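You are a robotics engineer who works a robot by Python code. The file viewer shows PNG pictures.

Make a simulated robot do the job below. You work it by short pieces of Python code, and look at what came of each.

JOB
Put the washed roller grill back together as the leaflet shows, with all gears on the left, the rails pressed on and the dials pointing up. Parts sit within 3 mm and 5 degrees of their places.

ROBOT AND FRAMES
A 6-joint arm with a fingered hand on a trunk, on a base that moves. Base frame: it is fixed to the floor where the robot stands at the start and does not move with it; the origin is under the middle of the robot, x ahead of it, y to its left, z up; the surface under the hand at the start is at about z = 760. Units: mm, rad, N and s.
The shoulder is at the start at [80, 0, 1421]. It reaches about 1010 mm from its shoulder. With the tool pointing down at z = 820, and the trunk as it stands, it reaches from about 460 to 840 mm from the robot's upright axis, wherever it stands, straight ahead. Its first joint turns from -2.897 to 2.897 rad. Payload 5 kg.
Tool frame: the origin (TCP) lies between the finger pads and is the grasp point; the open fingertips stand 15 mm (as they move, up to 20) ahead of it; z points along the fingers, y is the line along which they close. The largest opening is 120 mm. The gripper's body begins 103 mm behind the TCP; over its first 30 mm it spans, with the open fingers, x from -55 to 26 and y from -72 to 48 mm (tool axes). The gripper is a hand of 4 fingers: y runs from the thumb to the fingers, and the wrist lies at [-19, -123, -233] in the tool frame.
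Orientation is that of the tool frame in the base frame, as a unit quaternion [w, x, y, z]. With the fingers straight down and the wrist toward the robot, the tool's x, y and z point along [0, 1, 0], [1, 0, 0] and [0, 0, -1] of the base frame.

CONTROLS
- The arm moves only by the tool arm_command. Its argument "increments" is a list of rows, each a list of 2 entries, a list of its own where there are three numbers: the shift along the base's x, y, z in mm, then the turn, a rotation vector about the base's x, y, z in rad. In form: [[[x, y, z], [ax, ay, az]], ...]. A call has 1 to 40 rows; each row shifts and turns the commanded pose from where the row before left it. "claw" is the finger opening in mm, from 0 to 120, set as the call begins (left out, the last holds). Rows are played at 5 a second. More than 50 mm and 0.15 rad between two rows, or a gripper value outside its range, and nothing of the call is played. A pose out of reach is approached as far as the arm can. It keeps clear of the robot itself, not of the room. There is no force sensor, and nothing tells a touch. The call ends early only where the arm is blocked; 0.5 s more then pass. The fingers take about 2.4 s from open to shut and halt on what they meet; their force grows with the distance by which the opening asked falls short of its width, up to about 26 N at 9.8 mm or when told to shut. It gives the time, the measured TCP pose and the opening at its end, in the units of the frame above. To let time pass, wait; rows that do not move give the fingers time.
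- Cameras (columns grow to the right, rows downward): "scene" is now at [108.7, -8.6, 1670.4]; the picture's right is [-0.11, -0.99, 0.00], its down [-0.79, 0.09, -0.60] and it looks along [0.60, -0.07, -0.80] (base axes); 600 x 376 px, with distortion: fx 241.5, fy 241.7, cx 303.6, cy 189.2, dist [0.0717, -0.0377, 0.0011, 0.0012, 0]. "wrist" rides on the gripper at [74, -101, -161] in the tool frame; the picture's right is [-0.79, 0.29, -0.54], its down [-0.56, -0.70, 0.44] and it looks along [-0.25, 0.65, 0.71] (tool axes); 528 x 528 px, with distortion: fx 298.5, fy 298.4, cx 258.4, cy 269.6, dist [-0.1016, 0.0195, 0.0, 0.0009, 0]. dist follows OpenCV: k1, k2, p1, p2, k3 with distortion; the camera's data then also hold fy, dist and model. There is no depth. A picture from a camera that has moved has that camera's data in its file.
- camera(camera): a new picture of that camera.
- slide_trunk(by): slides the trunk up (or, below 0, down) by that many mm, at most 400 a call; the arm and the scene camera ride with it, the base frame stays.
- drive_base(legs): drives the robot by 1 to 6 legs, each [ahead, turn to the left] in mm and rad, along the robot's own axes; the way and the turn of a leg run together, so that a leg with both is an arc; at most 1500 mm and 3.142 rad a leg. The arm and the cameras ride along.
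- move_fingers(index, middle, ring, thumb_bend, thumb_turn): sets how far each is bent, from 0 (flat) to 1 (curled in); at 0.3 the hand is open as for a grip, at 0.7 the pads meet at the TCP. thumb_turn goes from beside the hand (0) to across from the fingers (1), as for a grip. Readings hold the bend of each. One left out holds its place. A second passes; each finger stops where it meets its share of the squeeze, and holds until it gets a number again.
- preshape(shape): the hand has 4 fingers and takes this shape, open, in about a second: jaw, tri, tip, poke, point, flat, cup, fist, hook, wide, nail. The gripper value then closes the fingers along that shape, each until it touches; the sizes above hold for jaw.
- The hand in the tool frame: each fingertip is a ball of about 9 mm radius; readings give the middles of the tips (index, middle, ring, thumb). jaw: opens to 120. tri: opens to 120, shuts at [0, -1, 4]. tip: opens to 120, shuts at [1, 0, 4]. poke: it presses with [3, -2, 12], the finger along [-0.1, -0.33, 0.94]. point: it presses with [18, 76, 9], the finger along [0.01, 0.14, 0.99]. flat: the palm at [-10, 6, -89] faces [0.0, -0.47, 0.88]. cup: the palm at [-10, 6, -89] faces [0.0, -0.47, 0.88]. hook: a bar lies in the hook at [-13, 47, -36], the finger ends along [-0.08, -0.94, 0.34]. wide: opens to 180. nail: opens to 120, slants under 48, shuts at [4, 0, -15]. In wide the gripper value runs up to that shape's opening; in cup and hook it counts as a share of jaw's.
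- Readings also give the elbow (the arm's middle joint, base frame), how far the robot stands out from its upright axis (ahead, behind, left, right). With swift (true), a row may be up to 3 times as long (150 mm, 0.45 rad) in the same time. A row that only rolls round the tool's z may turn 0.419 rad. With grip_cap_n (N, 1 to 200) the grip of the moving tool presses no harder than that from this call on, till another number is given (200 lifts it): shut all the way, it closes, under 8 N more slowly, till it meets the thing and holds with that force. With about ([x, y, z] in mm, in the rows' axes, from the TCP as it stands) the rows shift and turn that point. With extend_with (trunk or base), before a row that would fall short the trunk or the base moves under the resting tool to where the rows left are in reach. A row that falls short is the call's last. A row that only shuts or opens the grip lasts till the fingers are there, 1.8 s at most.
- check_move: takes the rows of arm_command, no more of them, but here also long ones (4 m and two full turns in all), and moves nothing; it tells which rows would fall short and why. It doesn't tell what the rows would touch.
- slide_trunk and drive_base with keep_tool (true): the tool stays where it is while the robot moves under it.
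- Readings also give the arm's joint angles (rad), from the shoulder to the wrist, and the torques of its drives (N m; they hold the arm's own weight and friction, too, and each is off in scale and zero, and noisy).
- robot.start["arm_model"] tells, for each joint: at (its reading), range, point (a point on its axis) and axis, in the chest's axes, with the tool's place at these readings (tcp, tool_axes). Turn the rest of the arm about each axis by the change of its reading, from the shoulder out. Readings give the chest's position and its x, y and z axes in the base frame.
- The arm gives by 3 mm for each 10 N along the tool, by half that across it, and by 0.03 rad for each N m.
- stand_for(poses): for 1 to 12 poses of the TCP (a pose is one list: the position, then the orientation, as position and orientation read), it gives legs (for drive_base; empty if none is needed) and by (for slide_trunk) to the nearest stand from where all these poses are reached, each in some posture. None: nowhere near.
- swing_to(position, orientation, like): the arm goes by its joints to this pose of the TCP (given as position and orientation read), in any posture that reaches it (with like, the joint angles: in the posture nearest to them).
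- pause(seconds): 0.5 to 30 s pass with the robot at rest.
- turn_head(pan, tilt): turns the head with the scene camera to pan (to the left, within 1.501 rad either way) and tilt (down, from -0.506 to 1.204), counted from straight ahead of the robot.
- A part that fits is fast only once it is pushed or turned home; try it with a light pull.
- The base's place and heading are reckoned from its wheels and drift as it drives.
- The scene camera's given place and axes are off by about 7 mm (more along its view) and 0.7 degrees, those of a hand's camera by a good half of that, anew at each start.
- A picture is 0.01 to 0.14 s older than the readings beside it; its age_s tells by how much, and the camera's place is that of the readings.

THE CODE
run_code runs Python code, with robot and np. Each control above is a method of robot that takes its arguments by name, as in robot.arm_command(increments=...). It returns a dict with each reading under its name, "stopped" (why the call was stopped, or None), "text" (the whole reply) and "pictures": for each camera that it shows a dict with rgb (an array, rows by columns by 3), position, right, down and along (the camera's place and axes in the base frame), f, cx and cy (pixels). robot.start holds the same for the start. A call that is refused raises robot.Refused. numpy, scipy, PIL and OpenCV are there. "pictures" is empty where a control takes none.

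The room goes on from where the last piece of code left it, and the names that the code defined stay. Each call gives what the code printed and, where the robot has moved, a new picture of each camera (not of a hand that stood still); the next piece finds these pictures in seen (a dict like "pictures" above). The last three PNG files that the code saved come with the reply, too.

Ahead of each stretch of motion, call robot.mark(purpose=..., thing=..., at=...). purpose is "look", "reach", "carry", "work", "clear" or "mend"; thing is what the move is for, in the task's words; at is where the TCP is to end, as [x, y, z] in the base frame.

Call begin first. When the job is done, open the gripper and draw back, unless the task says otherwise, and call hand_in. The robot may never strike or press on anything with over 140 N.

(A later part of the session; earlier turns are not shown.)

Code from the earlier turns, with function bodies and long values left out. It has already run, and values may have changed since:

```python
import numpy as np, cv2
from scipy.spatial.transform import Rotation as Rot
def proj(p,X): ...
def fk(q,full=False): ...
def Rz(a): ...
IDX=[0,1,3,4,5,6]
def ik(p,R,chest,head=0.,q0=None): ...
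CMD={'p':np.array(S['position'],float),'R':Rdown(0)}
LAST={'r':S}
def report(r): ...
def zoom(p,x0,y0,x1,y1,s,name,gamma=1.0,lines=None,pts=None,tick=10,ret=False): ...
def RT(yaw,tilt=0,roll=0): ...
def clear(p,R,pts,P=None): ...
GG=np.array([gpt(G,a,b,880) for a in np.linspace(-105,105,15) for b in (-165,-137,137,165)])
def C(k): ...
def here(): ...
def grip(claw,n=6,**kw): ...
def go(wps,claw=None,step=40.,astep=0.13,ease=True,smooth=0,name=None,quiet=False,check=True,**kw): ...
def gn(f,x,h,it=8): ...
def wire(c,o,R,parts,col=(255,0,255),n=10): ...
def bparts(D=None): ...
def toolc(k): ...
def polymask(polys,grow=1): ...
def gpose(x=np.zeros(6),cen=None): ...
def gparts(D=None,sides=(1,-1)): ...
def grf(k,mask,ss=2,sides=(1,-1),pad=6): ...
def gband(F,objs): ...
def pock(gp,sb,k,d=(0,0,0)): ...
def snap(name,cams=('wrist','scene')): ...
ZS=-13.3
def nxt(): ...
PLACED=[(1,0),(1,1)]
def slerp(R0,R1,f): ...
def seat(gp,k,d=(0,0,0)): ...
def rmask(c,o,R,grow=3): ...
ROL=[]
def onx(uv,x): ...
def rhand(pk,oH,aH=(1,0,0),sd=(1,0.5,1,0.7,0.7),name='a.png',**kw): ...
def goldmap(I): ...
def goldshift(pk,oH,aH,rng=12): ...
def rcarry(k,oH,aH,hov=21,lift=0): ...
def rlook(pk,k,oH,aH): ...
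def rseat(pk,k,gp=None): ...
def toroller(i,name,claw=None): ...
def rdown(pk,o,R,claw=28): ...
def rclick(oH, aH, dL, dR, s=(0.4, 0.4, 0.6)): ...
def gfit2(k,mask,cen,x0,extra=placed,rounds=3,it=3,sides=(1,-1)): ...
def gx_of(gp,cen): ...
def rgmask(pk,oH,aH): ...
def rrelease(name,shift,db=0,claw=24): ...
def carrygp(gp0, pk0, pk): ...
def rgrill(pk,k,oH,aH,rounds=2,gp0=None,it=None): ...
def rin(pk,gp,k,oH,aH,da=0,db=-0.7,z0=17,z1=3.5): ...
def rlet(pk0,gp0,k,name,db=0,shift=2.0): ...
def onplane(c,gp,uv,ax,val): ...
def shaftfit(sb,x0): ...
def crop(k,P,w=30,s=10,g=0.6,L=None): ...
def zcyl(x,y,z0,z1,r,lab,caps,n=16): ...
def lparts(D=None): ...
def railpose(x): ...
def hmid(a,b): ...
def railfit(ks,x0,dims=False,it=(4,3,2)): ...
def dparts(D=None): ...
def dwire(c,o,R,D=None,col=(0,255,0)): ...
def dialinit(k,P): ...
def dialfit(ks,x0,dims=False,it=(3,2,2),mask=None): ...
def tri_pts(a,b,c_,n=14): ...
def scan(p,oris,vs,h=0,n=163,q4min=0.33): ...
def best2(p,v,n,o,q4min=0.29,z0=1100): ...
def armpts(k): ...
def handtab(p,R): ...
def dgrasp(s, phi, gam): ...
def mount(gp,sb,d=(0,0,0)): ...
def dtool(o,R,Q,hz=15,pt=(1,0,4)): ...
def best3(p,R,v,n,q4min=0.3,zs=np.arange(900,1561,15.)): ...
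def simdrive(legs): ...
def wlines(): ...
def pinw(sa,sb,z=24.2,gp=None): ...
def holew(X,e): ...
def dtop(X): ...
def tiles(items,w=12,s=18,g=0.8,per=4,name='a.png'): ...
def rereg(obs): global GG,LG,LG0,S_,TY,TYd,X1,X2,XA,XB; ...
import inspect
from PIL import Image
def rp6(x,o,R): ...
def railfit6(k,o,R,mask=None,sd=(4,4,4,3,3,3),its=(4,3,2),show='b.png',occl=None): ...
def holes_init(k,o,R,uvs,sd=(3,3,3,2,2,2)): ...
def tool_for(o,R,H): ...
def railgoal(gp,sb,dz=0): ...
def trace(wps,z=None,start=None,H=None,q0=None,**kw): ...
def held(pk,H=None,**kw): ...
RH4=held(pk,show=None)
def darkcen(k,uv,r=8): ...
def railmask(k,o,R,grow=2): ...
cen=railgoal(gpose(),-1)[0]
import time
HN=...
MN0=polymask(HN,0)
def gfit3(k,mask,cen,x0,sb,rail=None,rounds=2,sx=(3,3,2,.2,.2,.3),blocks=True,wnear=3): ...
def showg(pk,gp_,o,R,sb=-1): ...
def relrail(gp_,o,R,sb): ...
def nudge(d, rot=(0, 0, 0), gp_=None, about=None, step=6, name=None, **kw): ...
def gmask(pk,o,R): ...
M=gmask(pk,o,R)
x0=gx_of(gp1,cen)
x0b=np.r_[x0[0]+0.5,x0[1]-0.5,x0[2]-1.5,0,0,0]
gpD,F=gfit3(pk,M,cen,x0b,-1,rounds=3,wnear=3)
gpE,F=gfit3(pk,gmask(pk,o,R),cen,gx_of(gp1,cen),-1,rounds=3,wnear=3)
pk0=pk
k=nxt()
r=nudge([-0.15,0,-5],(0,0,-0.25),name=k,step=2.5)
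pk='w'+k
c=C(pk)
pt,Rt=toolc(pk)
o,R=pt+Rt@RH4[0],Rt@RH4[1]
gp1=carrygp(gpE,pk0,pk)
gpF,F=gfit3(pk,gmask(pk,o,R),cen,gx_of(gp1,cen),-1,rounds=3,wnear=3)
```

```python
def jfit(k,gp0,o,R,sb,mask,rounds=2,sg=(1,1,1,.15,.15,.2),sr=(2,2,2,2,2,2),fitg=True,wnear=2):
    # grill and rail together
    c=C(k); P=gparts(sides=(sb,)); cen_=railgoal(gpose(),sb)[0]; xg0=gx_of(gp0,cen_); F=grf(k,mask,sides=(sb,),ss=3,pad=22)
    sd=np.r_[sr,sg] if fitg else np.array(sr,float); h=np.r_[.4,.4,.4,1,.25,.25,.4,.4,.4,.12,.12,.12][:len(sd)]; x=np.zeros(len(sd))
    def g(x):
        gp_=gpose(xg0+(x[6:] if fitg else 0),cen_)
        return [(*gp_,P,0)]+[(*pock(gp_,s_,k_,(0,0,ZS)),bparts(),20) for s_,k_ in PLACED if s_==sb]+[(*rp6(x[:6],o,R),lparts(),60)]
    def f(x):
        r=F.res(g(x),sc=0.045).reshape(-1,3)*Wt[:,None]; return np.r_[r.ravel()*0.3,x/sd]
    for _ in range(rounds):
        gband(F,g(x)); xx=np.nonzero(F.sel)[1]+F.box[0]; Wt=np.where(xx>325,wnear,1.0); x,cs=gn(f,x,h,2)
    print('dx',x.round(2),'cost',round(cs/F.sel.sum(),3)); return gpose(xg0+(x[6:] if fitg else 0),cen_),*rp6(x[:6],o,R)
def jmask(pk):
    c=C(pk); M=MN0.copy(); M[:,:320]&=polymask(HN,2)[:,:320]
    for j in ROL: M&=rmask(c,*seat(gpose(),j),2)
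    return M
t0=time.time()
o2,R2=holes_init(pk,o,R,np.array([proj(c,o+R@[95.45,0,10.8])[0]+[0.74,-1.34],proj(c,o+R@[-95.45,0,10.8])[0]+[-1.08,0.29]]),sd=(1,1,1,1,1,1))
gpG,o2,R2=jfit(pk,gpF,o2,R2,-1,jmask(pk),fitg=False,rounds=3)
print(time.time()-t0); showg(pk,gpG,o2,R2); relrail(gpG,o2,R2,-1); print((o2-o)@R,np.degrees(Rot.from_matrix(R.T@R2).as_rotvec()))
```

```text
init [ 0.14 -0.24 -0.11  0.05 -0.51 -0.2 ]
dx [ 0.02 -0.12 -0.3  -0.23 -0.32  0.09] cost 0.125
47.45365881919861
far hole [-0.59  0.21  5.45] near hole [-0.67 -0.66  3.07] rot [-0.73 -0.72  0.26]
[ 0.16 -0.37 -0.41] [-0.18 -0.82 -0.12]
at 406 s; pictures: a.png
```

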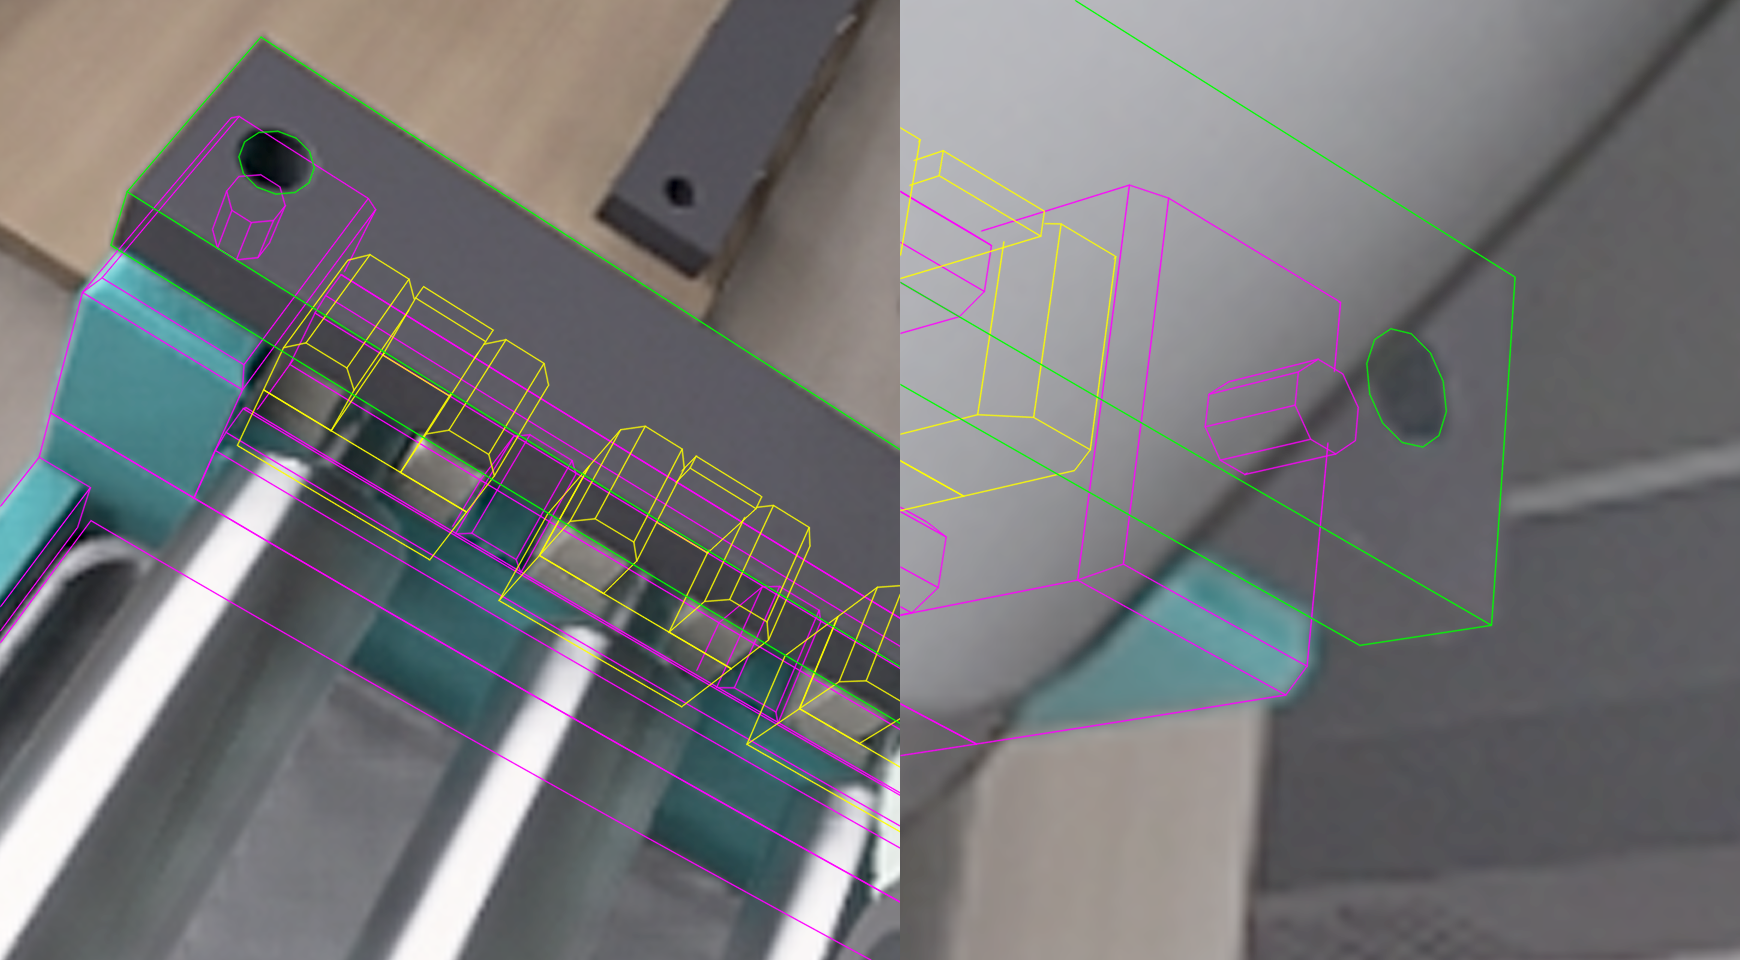

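```python
robot.mark(purpose='work',thing='rail 1',at=(CMD['p']-[0,0,4.5]).round(0).tolist())
pt,Rt=toolc(pk); RH5=(Rt.T@(o2-pt),Rt.T@R2)
pk0=pk; k=nxt(); r=nudge([0.7,0.1,-4.5],(0,0,0),name=k,step=2.3); pk='w'+k
print(darkcen(pk,(140.5,242)).round(2),darkcen(pk,(368,382),5).round(2),r['fingertips'])
c=C(pk); pt,Rt=toolc(pk); o,R=pt+Rt@RH5[0],Rt@RH5[1]
gp1=carrygp(gpG,pk0,pk); relrail(gp1,o,R,-1)
gpH,F=gfit3(pk,gmask(pk,o,R),cen,gx_of(gp1,cen),-1,rounds=2,wnear=3)
showg(pk,gpH,o,R); relrail(gpH,o,R,-1)
```

```text
t 407.0 pos [ 647.1 -268.5  876.9] err [-0.91 -0.14  2.01] aerr deg [-0.06  0.04  0.15] w 19.1 stop None
  q [-0.78, 0.62, 0.0, 0.67, -0.438, -1.752, 2.436] tq [-0.14, 23.85, -0.38, 7.25, -0.47, -0.16, 0.1] chest [83.1, -452.4, 1550.9] elbow [388.7, -322.4, 1242.3]
[141.75 239.38] [366.87 382.26] [[3.6, 18.1, -15.0], [-11.7, -3.1, -68.9], [-33.8, -5.5, -77.9], [2.7, -21.0, -16.9]]
far hole [0.11 0.3  0.95] near hole [ 0.03 -0.58 -1.43] rot [-0.73 -0.72  0.26]
grill dx [-1.14 -0.9   1.8   0.07 -0.02 -0.25] cost 0.191 near px 251
far hole [ 0.19 -0.21  2.38] near hole [ 0.1  -0.73  0.04] rot [-0.61 -0.7   0.15]
at 407 s; pictures: scene, wrist, a.png
```

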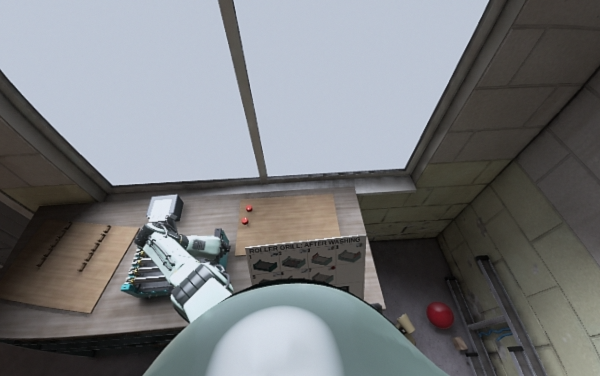

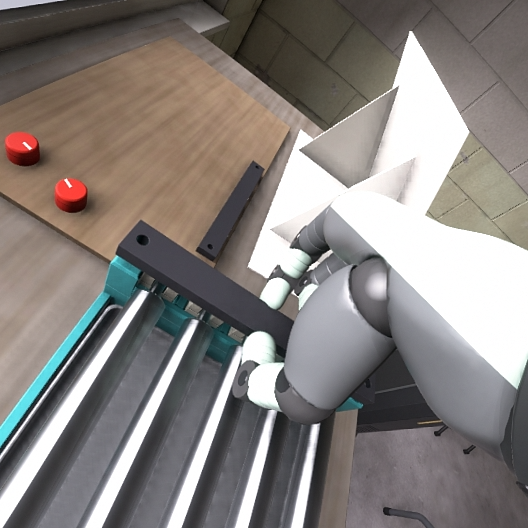

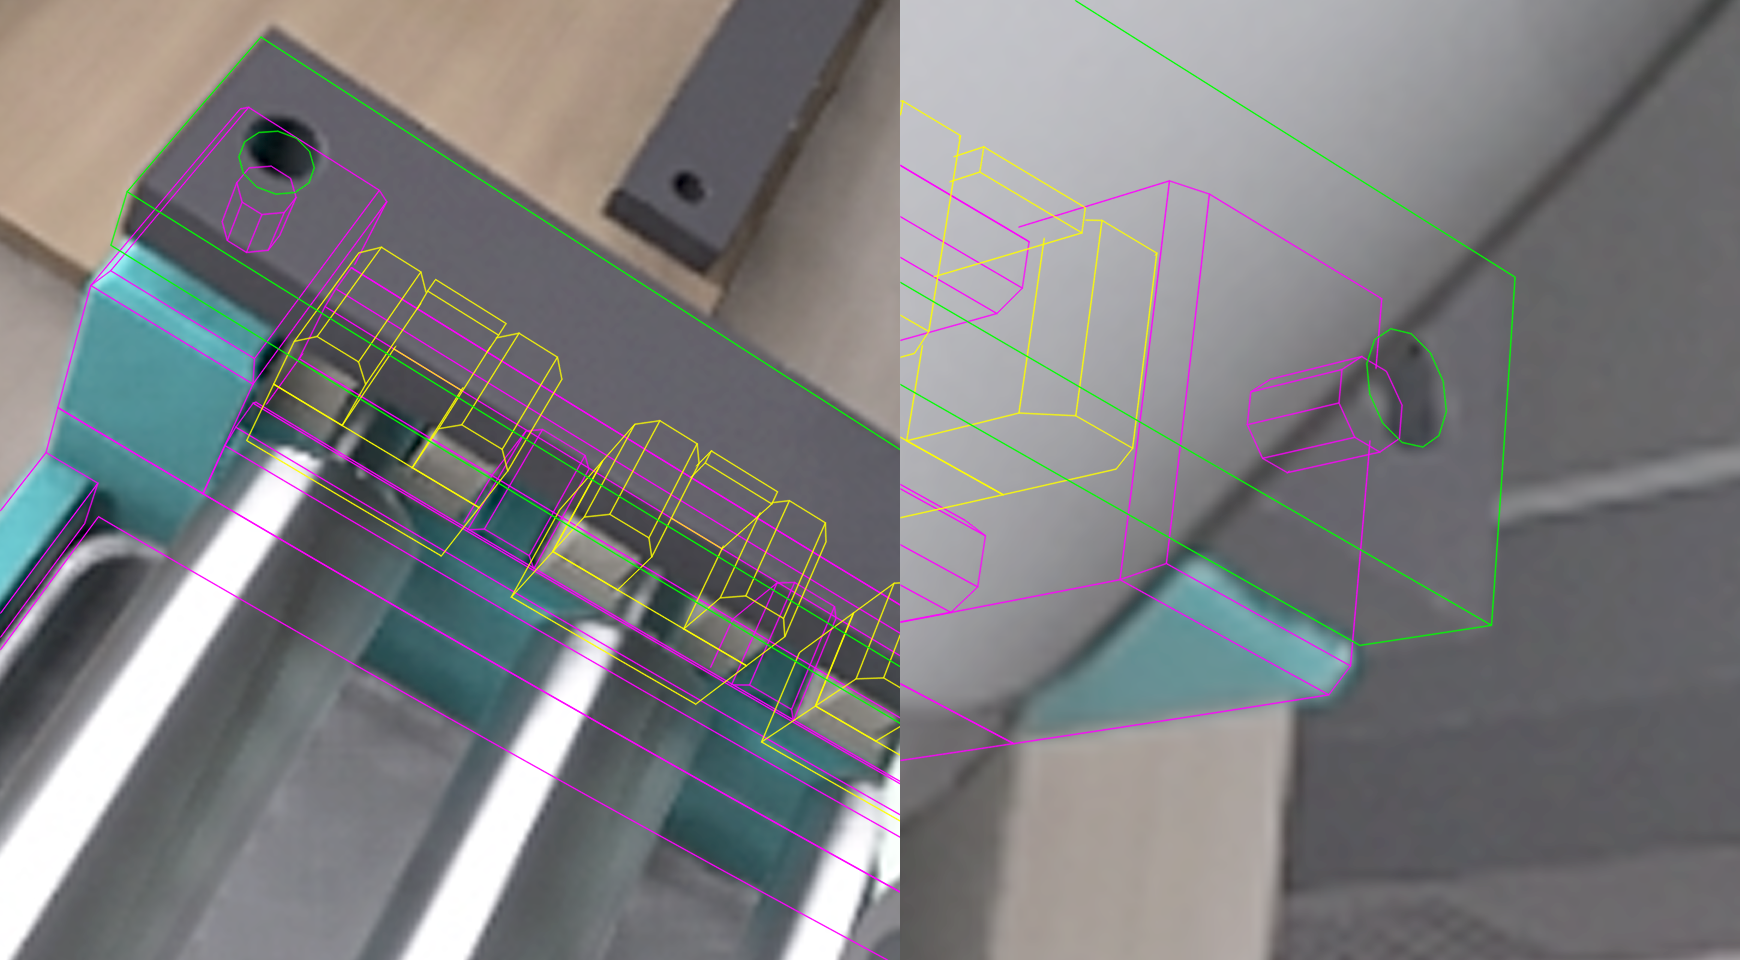

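```python
o2,R2=holes_init(pk,o,R,np.array([proj(c,o+R@[95.45,0,10.8])[0]+[1.7,-2.0],proj(c,o+R@[-95.45,0,10.8])[0]+[-0.4,0.3]]),sd=(1,1,1,1,1,1))
gpG,o2,R2=jfit(pk,gpH,o2,R2,-1,jmask(pk),fitg=False,rounds=2)
showg(pk,gpG,o2,R2); relrail(gpG,o2,R2,-1); print((o2-o)@R,np.degrees(Rot.from_matrix(R.T@R2).as_rotvec()))
a=zoom(c,105,215,165,285,12,'',0.55,ret=True); b=zoom(c,330,355,390,425,12,'',0.5,ret=True); Image.fromarray(np.hstack([a,b])).save('b.png')
```

```text
init [-0.08 -0.53  0.2   0.1  -0.43 -0.4 ]
dx [-0.08  0.51  0.65 -0.2  -0.18  0.  ] cost 0.158
far hole [-0.   -0.86  4.25] near hole [-0.05 -0.1  -0.12] rot [-0.71 -1.31 -0.24]
[-0.16 -0.02  0.86] [-0.11 -0.6  -0.39]
at 407 s; pictures: a.png, b.png
```

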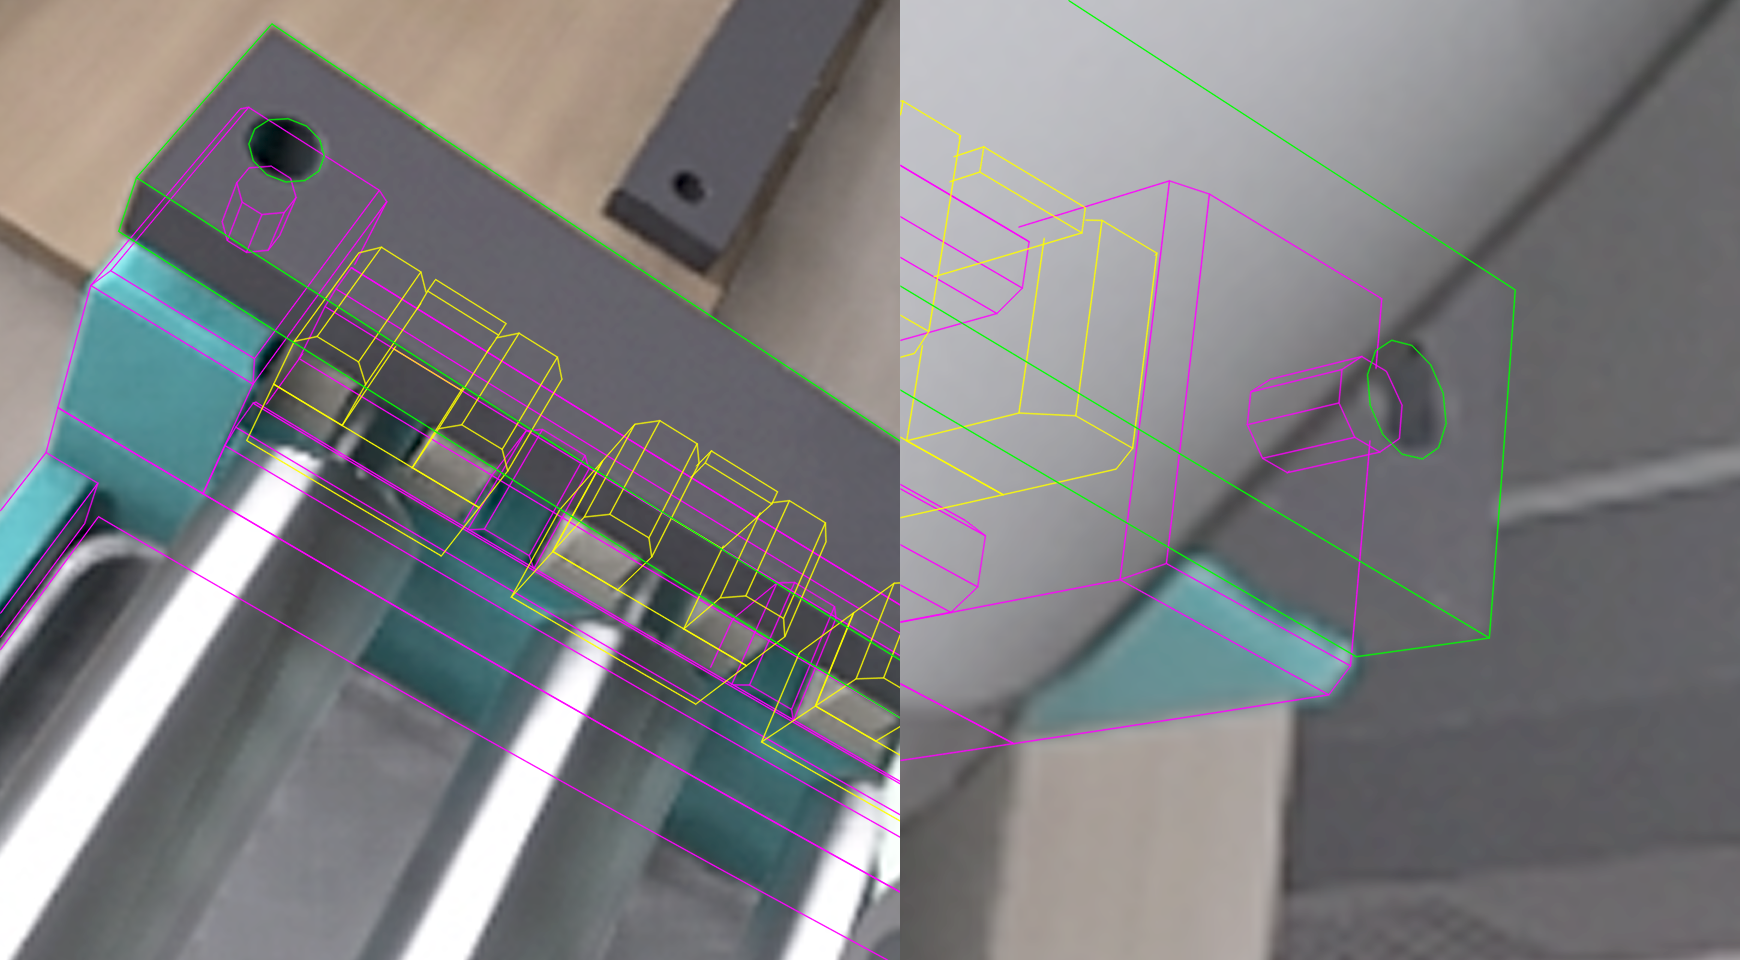

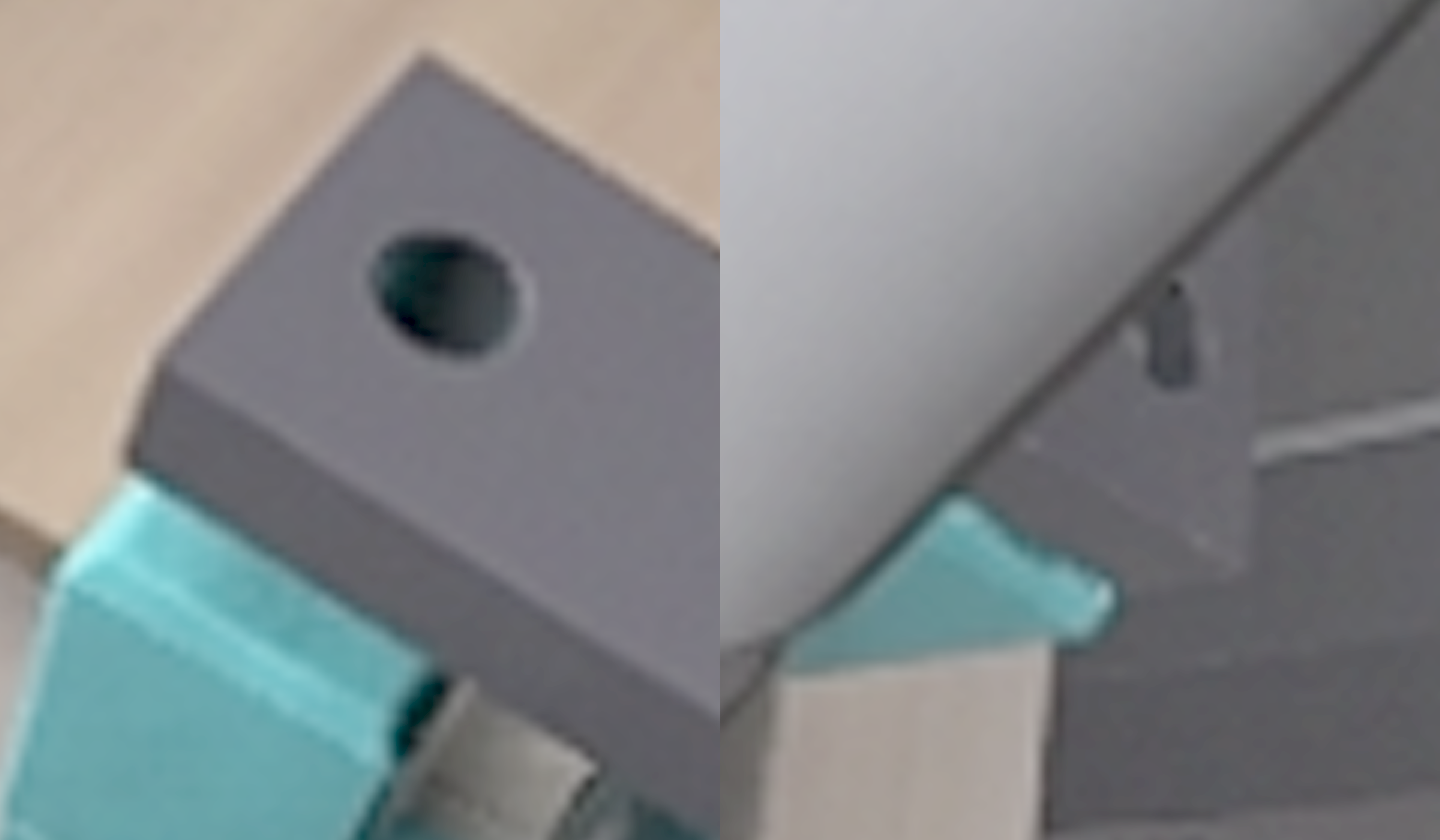

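```python
robot.mark(purpose='clear',thing='rail 1',at=(CMD['p']+[0,0,30]).round(0).tolist())
r=grip(33,1)
pk0=pk; k=nxt(); snap(k); pk='w'+k
c=C(pk)
a=zoom(c,105,215,165,285,12,'',0.55,ret=True); b=zoom(c,330,355,390,425,12,'',0.5,ret=True); Image.fromarray(np.hstack([a,b])).save('b.png')
```

```text
t 408.5 pos [ 646.1 -268.   876.4] err [-1.91  0.36  1.51] aerr deg [-0.05  0.15  0.15] w 33.2 stop None
  q [-0.78, 0.621, 0.0, 0.663, -0.436, -1.747, 2.436] tq [0.83, 22.99, -0.16, 7.1, -1.05, -1.04, 0.21] chest [83.2, -453.0, 1551.3] elbow [385.4, -321.7, 1243.4]
  tips [[2.7, 26.7, -15.7], [-11.0, -5.0, -57.2], [-32.9, -7.7, -66.2], [2.1, -27.7, -16.6]] bend [0.7, 0.94, 0.95, 0.48, 1.0]
at 408 s; pictures: scene, wrist, b.png
```

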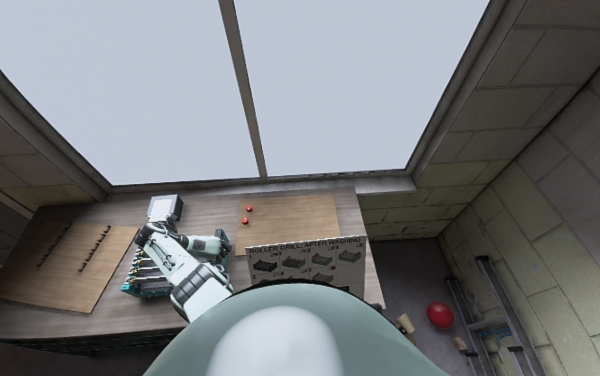

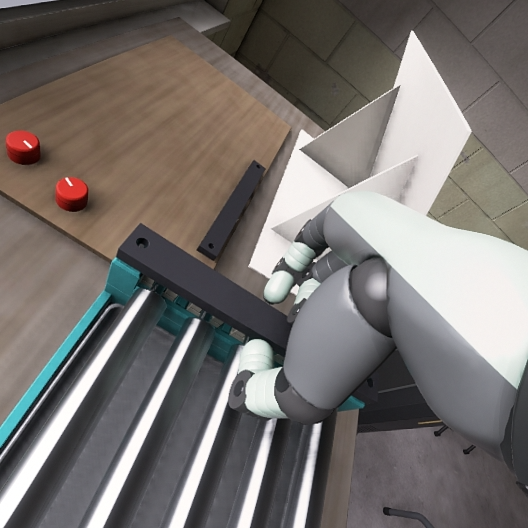

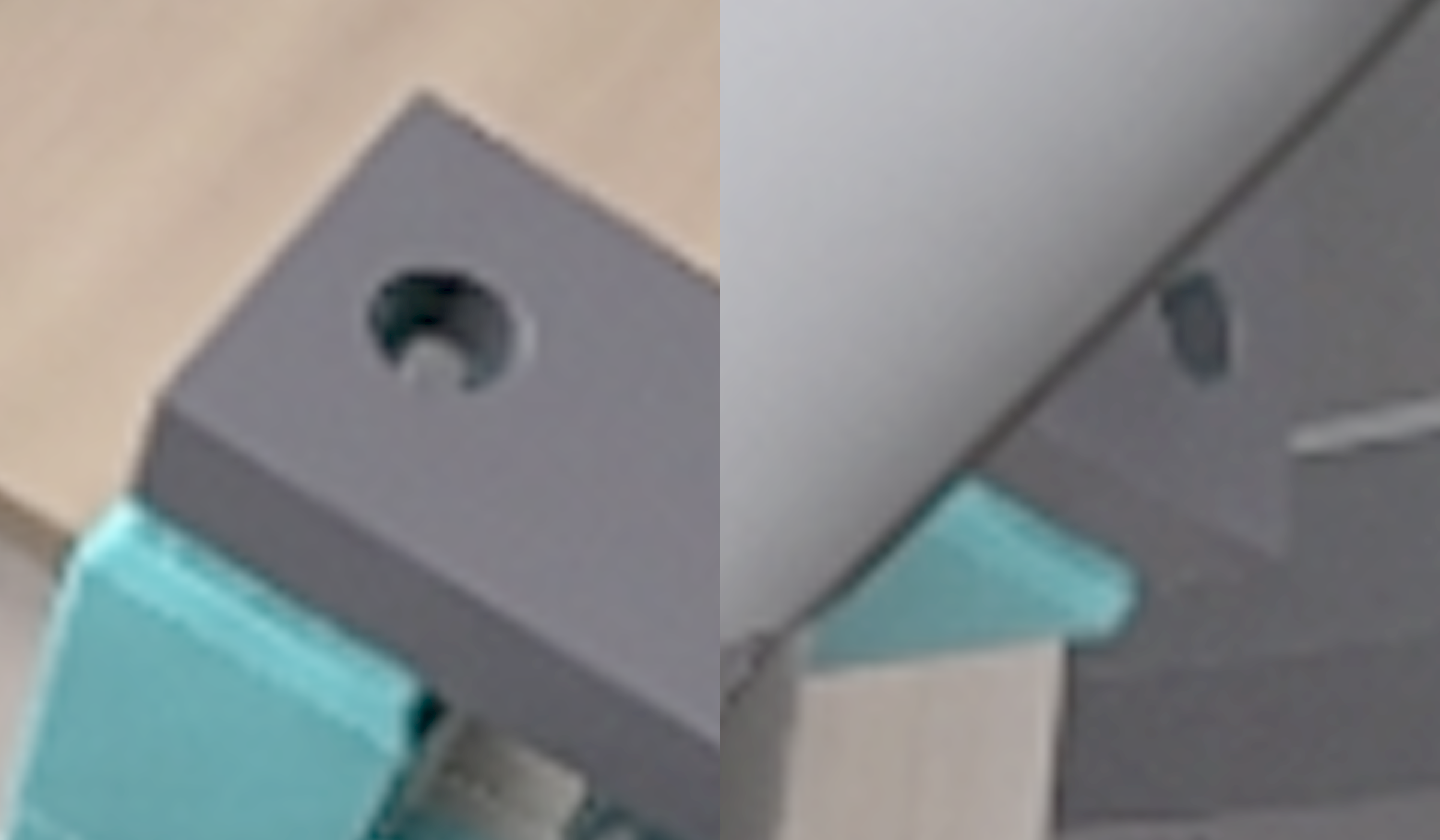

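```python
HO=[[(262,292),(266,279),(272,268),(278,250),(300,225),(335,195),(375,188),(450,225),(528,245),(528,490),(490,457),(440,430),(412,388),(396,348.5),(370,373.8),(360,385),(348.1,396.3),(343.8,401.3),(333.8,410.6),(326.3,418.1),(315,423.8),(305,425),(295,422),(270,423),(240,416),(226,405),(228,380),(237,368),(239,349),(251,339),(263,339),(273,349),(275,367),(282,364),(284,343),(288,325),(288,295),(279,304),(267,303)]]
def jmask(pk,Hh=None):
    Hh=Hh or HN; c=C(pk); M=polymask(Hh,0); M[:,:320]&=polymask(Hh,2)[:,:320]
    for j in ROL: M&=rmask(c,*seat(gpose(),j),2)
    return M
gp1=carrygp(gpG,pk0,pk); o,R=railgoal(gp1,-1,2.0)
M=jmask(pk,HO)&railmask(pk,o,R,3)
gpH,F=gfit3(pk,M,cen,gx_of(gp1,cen),-1,rounds=2,wnear=3)
o,R=railgoal(gpH,-1,2.0)
gpG,o2,R2=jfit(pk,gpH,o,R,-1,jmask(pk,HO),fitg=False,rounds=2,sr=(0.7,0.5,2,1,1,0.3))
showg(pk,gpG,o2,R2); relrail(gpG,o2,R2,-1)
```

```text
grill dx [-1.33 -1.56 -0.02  0.08  0.04 -0.28] cost 0.152 near px 203
dx [-0.68 -0.41 -1.44 -0.92 -0.2   0.25] cost 0.143
far hole [-0.64  0.01  0.88] near hole [-0.73 -0.83  0.23] rot [-0.92 -0.2   0.25]
at 408 s; pictures: a.png
```

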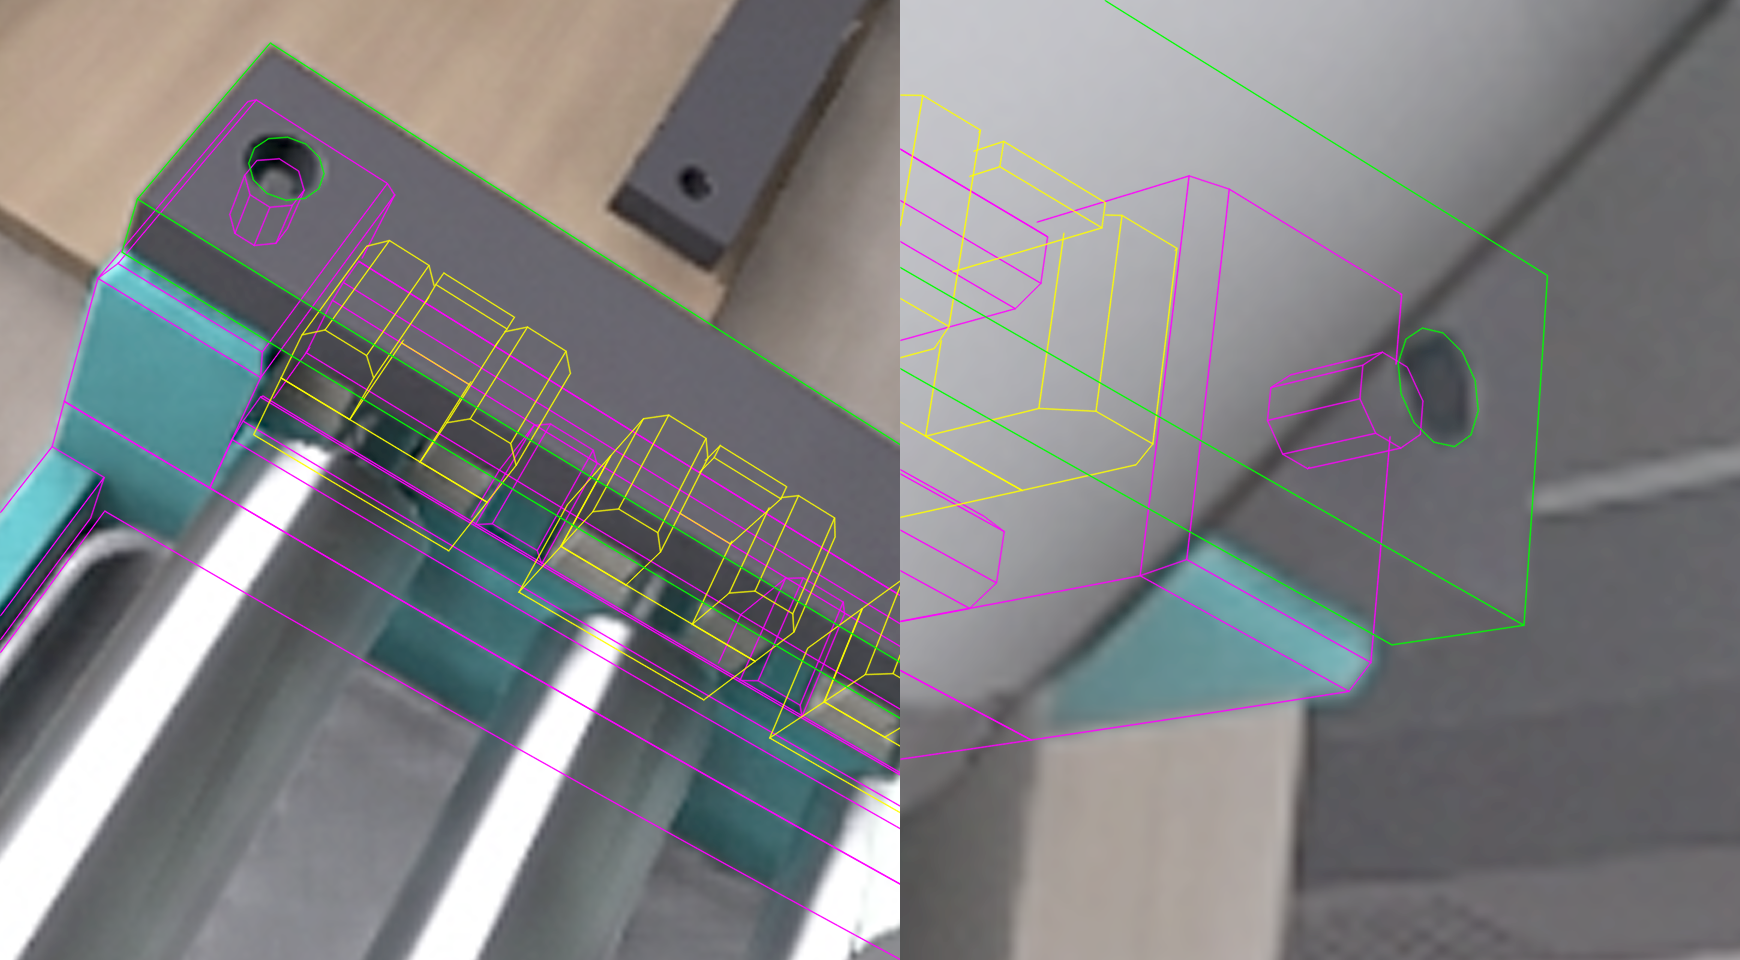

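```python
gpR=gpG
PK=np.array([3,-2,12.])
def presspose(sa,sb,ori,dz=0,gp_=None,inb=6):
    gp_=gp_ or gpR; R=RT(*ori); pt_=gp_[0]+gp_[1]@[sa*(95.4-inb),sb*151.1,27+dz]; return pt_-R@PK,R
c_,h_=here(); q0=np.array(LAST['r']['joint angles'])
for ori in [(-90,0,2),(-90,0,10),(-90,10,5),(-75,10,5),(-75,0,10),(-60,10,5),(-90,15,10)]:
    for sa in(1,-1):
        for dz in(20,-6):
            p,R=presspose(sa,-1,ori,dz); q,e,pts=ik(p,R,c_,h_,q0); f=R@[-0.1,-0.33,0.94]
            print(ori,sa,dz,round(e,1),q[IDX].round(2),clear(p,R,pts).min().round(0),clear(p,R,pts,GG).min().round(0),'finger off vertical',np.degrees(np.arccos(-f[2]/np.linalg.norm(f))).round(0))
```

```text
(-90, 0, 2) 1 20 4.8 [-0.68  0.91  0.24 -0.49 -1.58  2.41] 139.0 79.0 finger off vertical 20.0
(-90, 0, 2) 1 -6 15.6 [-0.68  0.88  0.24 -0.49 -1.53  2.42] 142.0 53.0 finger off vertical 20.0
(-90, 0, 2) -1 20 20.8 [-0.91  0.39  1.15 -0.44 -2.01  2.43] 110.0 79.0 finger off vertical 20.0
(-90, 0, 2) -1 -6 0.0 [-0.91  0.38  1.12 -0.42 -2.01  2.46] 107.0 53.0 finger off vertical 20.0
(-90, 0, 10) 1 20 0.0 [-0.72  0.74  0.55 -0.56 -1.66  2.45] 130.0 75.0 finger off vertical 20.0
(-90, 0, 10) 1 -6 2.7 [-0.72  0.85  0.24 -0.56 -1.48  2.55] 134.0 49.0 finger off vertical 20.0
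(-90, 0, 10) -1 20 9.9 [-0.96  0.32  1.25 -0.51 -2.01  2.51] 114.0 77.0 finger off vertical 20.0
(-90, 0, 10) -1 -6 0.0 [-0.97  0.33  1.18 -0.5  -1.97  2.55] 110.0 51.0 finger off vertical 20.0
(-90, 10, 5) 1 20 28.3 [-0.74  0.89  0.24 -0.6  -1.65  2.49] 151.0 74.0 finger off vertical 9.0
(-90, 10, 5) 1 -6 39.3 [-0.73  0.86  0.24 -0.6  -1.6   2.5 ] 154.0 48.0 finger off vertical 9.0
(-90, 10, 5) -1 20 21.5 [-0.97  0.54  0.8  -0.52 -2.01  2.56] 128.0 75.0 finger off vertical 9.0
(-90, 10, 5) -1 -6 0.9 [-0.97  0.5   0.84 -0.5  -2.01  2.56] 126.0 49.0 finger off vertical 9.0
(-75, 10, 5) 1 20 3.2 [-0.77  0.86  0.24 -0.71 -1.55  2.34] 140.0 74.0 finger off vertical 9.0
(-75, 10, 5) 1 -6 14.7 [-0.76  0.83  0.24 -0.71 -1.5   2.36] 144.0 48.0 finger off vertical 9.0
(-75, 10, 5) -1 20 7.0 [-1.02  0.37  1.13 -0.66 -2.01  2.27] 123.0 75.0 finger off vertical 9.0
(-75, 10, 5) -1 -6 0.0 [-1.02  0.38  1.05 -0.64 -1.96  2.32] 120.0 50.0 finger off vertical 9.0
(-75, 0, 10) 1 20 0.0 [-0.73  0.57  0.87 -0.64 -1.64  2.16] 121.0 75.0 finger off vertical 20.0
(-75, 0, 10) 1 -6 0.0 [-0.73  0.6   0.73 -0.64 -1.55  2.22] 125.0 49.0 finger off vertical 20.0
(-75, 0, 10) -1 20 0.0 [-0.99  0.23  1.4  -0.6  -1.95  2.27] 106.0 78.0 finger off vertical 20.0
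(-75, 0, 10) -1 -6 0.0 [-0.99  0.24  1.32 -0.59 -1.89  2.31] 102.0 53.0 finger off vertical 20.0
(-60, 10, 5) 1 20 0.0 [-0.78  0.58  0.79 -0.8  -1.59  1.98] 130.0 74.0 finger off vertical 9.0
(-60, 10, 5) 1 -6 0.0 [-0.78  0.63  0.61 -0.8  -1.5   2.07] 133.0 48.0 finger off vertical 9.0
(-60, 10, 5) -1 20 0.0 [-1.06  0.25  1.32 -0.76 -1.92  2.04] 116.0 76.0 finger off vertical 9.0
(-60, 10, 5) -1 -6 0.0 [-1.06  0.26  1.22 -0.74 -1.86  2.1 ] 112.0 51.0 finger off vertical 9.0
(-90, 15, 10) 1 20 37.4 [-0.77  0.87  0.24 -0.67 -1.67  2.58] 155.0 70.0 finger off vertical 6.0
(-90, 15, 10) 1 -6 48.6 [-0.77  0.84  0.24 -0.67 -1.62  2.59] 159.0 44.0 finger off vertical 6.0
(-90, 15, 10) -1 20 15.2 [-1.01  0.6   0.66 -0.57 -2.01  2.67] 138.0 72.0 finger off vertical 6.0
(-90, 15, 10) -1 -6 0.0 [-1.01  0.57  0.67 -0.55 -1.98  2.69] 136.0 47.0 finger off vertical 6.0
at 408 s; pictures: none, as the robot has not moved
```

```python
OP=(-60,10,5)
p1,R1_=presspose(1,-1,OP,22)
wps=[(CMD['p']+[0,0,22],CMD['R']),(CMD['p']*0.6+p1*0.4+[0,0,28],slerp(CMD['R'],R1_,0.4)),(p1,R1_)]
trace(wps,smooth=2,step=25)
```

```text
[ 698. -108.  889.] 0.0 112.0 47.0  [-0.77  0.62  0.71 -0.44 -1.78  2.42]
[ 707. -108.  903.] 0.0 112.0 61.0  [-0.78  0.61  0.76 -0.5  -1.8   2.34]
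[ 723. -109.  914.] 0.0 114.0 71.0  [-0.78  0.6   0.79 -0.58 -1.79  2.23]
[ 740. -110.  920.] 0.0 118.0 76.0  [-0.78  0.6   0.8  -0.65 -1.74  2.14]
[ 756. -111.  922.] 0.0 123.0 76.0  [-0.79  0.59  0.81 -0.73 -1.68  2.06]
[ 769. -112.  923.] 0.0 126.0 76.0  [-0.78  0.57  0.81 -0.78 -1.63  2.  ]
[ 777. -113.  923.] 0.0 130.0 76.0  [-0.78  0.58  0.8  -0.8  -1.59  1.98]
at 408 s; pictures: none, as the robot has not moved
```

```python
robot.mark(purpose='reach',thing='rail 1',at=p1.round(0).tolist())
wps=[(CMD['p']+[0,0,30],CMD['R']),(CMD['p']*0.6+p1*0.4+[0,0,30],slerp(CMD['R'],R1_,0.4)),(p1,R1_)]
r=go(wps,smooth=1,step=25)
r=robot.preshape(shape='poke'); LAST['r']=r; print(r['fingertips'],r['bend'],r['width'])
k=nxt(); snap(k); pk='w'+k; c=C(pk)
pt,Rt=toolc(pk)
zoom(c,100,200,400,480,3.4,'a.png',0.7,lines=wire(c,*railgoal(gpR,-1),lparts(),(0,255,0)),pts=[pt+Rt@PK]+list(np.array(r['fingertips'])@Rt.T+pt))
```

```text
t 410.3 pos [ 726.9 -294.1  923. ] err [-1.67 -0.68 -0.04] aerr deg [-0.01  0.15 -0.06] w 33.2 stop None
  q [-0.778, 0.569, 0.0, 0.822, -0.798, -1.607, 1.967] tq [0.32, 23.51, -0.37, 7.58, -1.65, -0.47, 0.2] chest [85.1, -452.0, 1551.2] elbow [373.9, -330.8, 1228.9]
[[2.9, 4.3, 5.4], [-12.2, -3.8, -53.5], [-32.6, -7.6, -58.0], [16.2, -0.7, -42.7]] [0.69, 0.91, 0.91, 1.0, 0.9] 0.0
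at 412 s; pictures: scene, wrist, a.png
```

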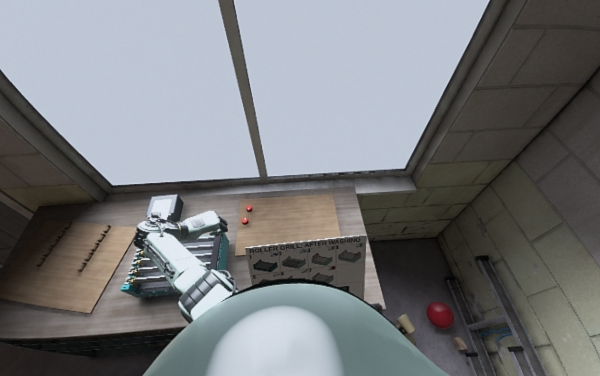

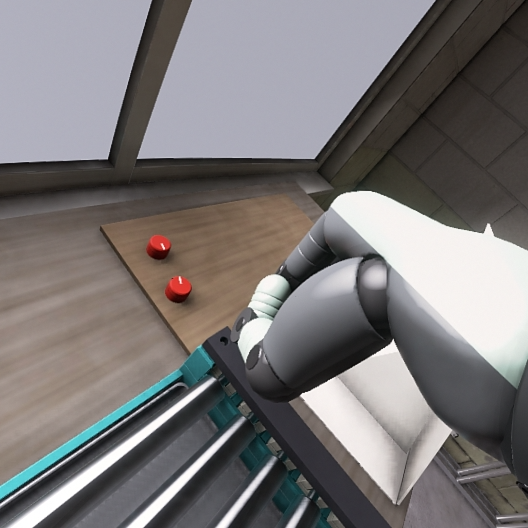

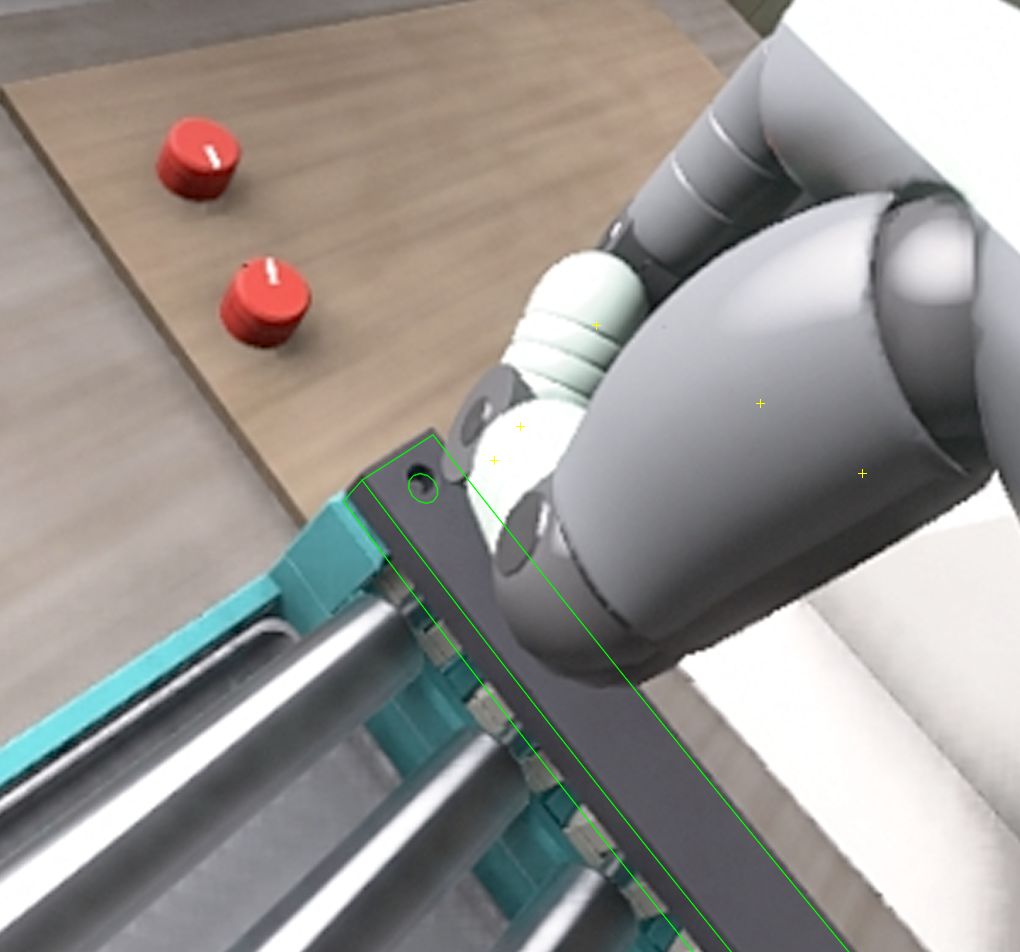

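```python
og,Rg=railgoal(gpR,-1)
ball=CMD['p']+CMD['R']@np.array(r['fingertips'][0]); print('ball in rail',Rg.T@(ball-og))
tq0=np.array(r['joint torques'])
def force(r,tq0):
    # force on the tool from the change of the drive torques
    q=np.array(r['joint angles']); c_,h_=here(); J=[]
    p0=fk(q,c_,h_)[0]
    for i in range(7):
        d=np.zeros(7); d[i]=1e-4; J.append((fk(q+d,c_,h_)[0]-p0)/1e-4/1000)
    J=np.array(J); w=1/np.array([.4,.8,.4,.5,.15,.15,.1]); return np.linalg.lstsq(J*w[:,None],-(np.array(r['joint torques'])-tq0)*w,rcond=None)[0]
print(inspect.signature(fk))
bt=og+Rg@[91,0,10.8+9]; d=bt-ball; print(Rg.T@d)
```

```text
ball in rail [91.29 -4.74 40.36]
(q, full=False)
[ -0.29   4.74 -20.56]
at 412 s; pictures: none, as the robot has not moved
```

```python
def force(r,tq0):
    q=np.array(r['joint angles']); c_,h_=here(); p0=fk(q)[0]; J=[]
    for i in range(7):
        d=np.zeros(7); d[i]=1e-4; J.append(Rz(h_)@(fk(q+d)[0]-p0)/1e-4/1000)
    J=np.array(J); w=1/np.array([.4,.8,.4,.5,.15,.15,.1]); return np.linalg.lstsq(J*w[:,None],-(np.array(r['joint torques'])-tq0)*w,rcond=None)[0].round(1)
pc=CMD['p']+Rg@[0.5,3.5,-20.5]
robot.mark(purpose='work',thing='rail 1',at=(pc-[0,0,8]).round(0).tolist())
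rows=[((pc+[0,0,3]-CMD['p'])*f_).tolist() for f_ in(.5,.5)]+[[0,0,-4]]*2+[[0,0,-3]]
r=robot.arm_command(increments=[[a,[0,0,0]] for a in rows]); LAST['r']=r; CMD['p']=CMD['p']+np.sum(rows,0); report(r)
print(force(r,tq0),r['fingertips'],r['bend'])
k=nxt(); snap(k); pk='w'+k; c=C(pk)
zoom(c,170,280,330,440,6,'a.png',0.7)
```

```text
t 413.4 pos [ 729.5 -288.3  901.4] err [-0.4   1.81  6.86] aerr deg [-0.26 -0.59 -0.12] w 0.0 stop None
  q [-0.785, 0.632, 0.0, 0.63, -0.806, -1.518, 2.073] tq [0.42, 16.85, -0.52, 3.0, 1.15, 0.57, -0.03] chest [81.0, -453.6, 1551.1] elbow [389.2, -317.3, 1248.1]
[-0.4 -1.5 15.4] [[3.7, 0.9, 3.9], [-10.9, -3.7, -56.1], [-33.1, -7.2, -65.1], [7.0, -4.6, -47.9]] [0.7, 0.93, 0.95, 1.0, 1.0]
at 413 s; pictures: scene, wrist, a.png
```

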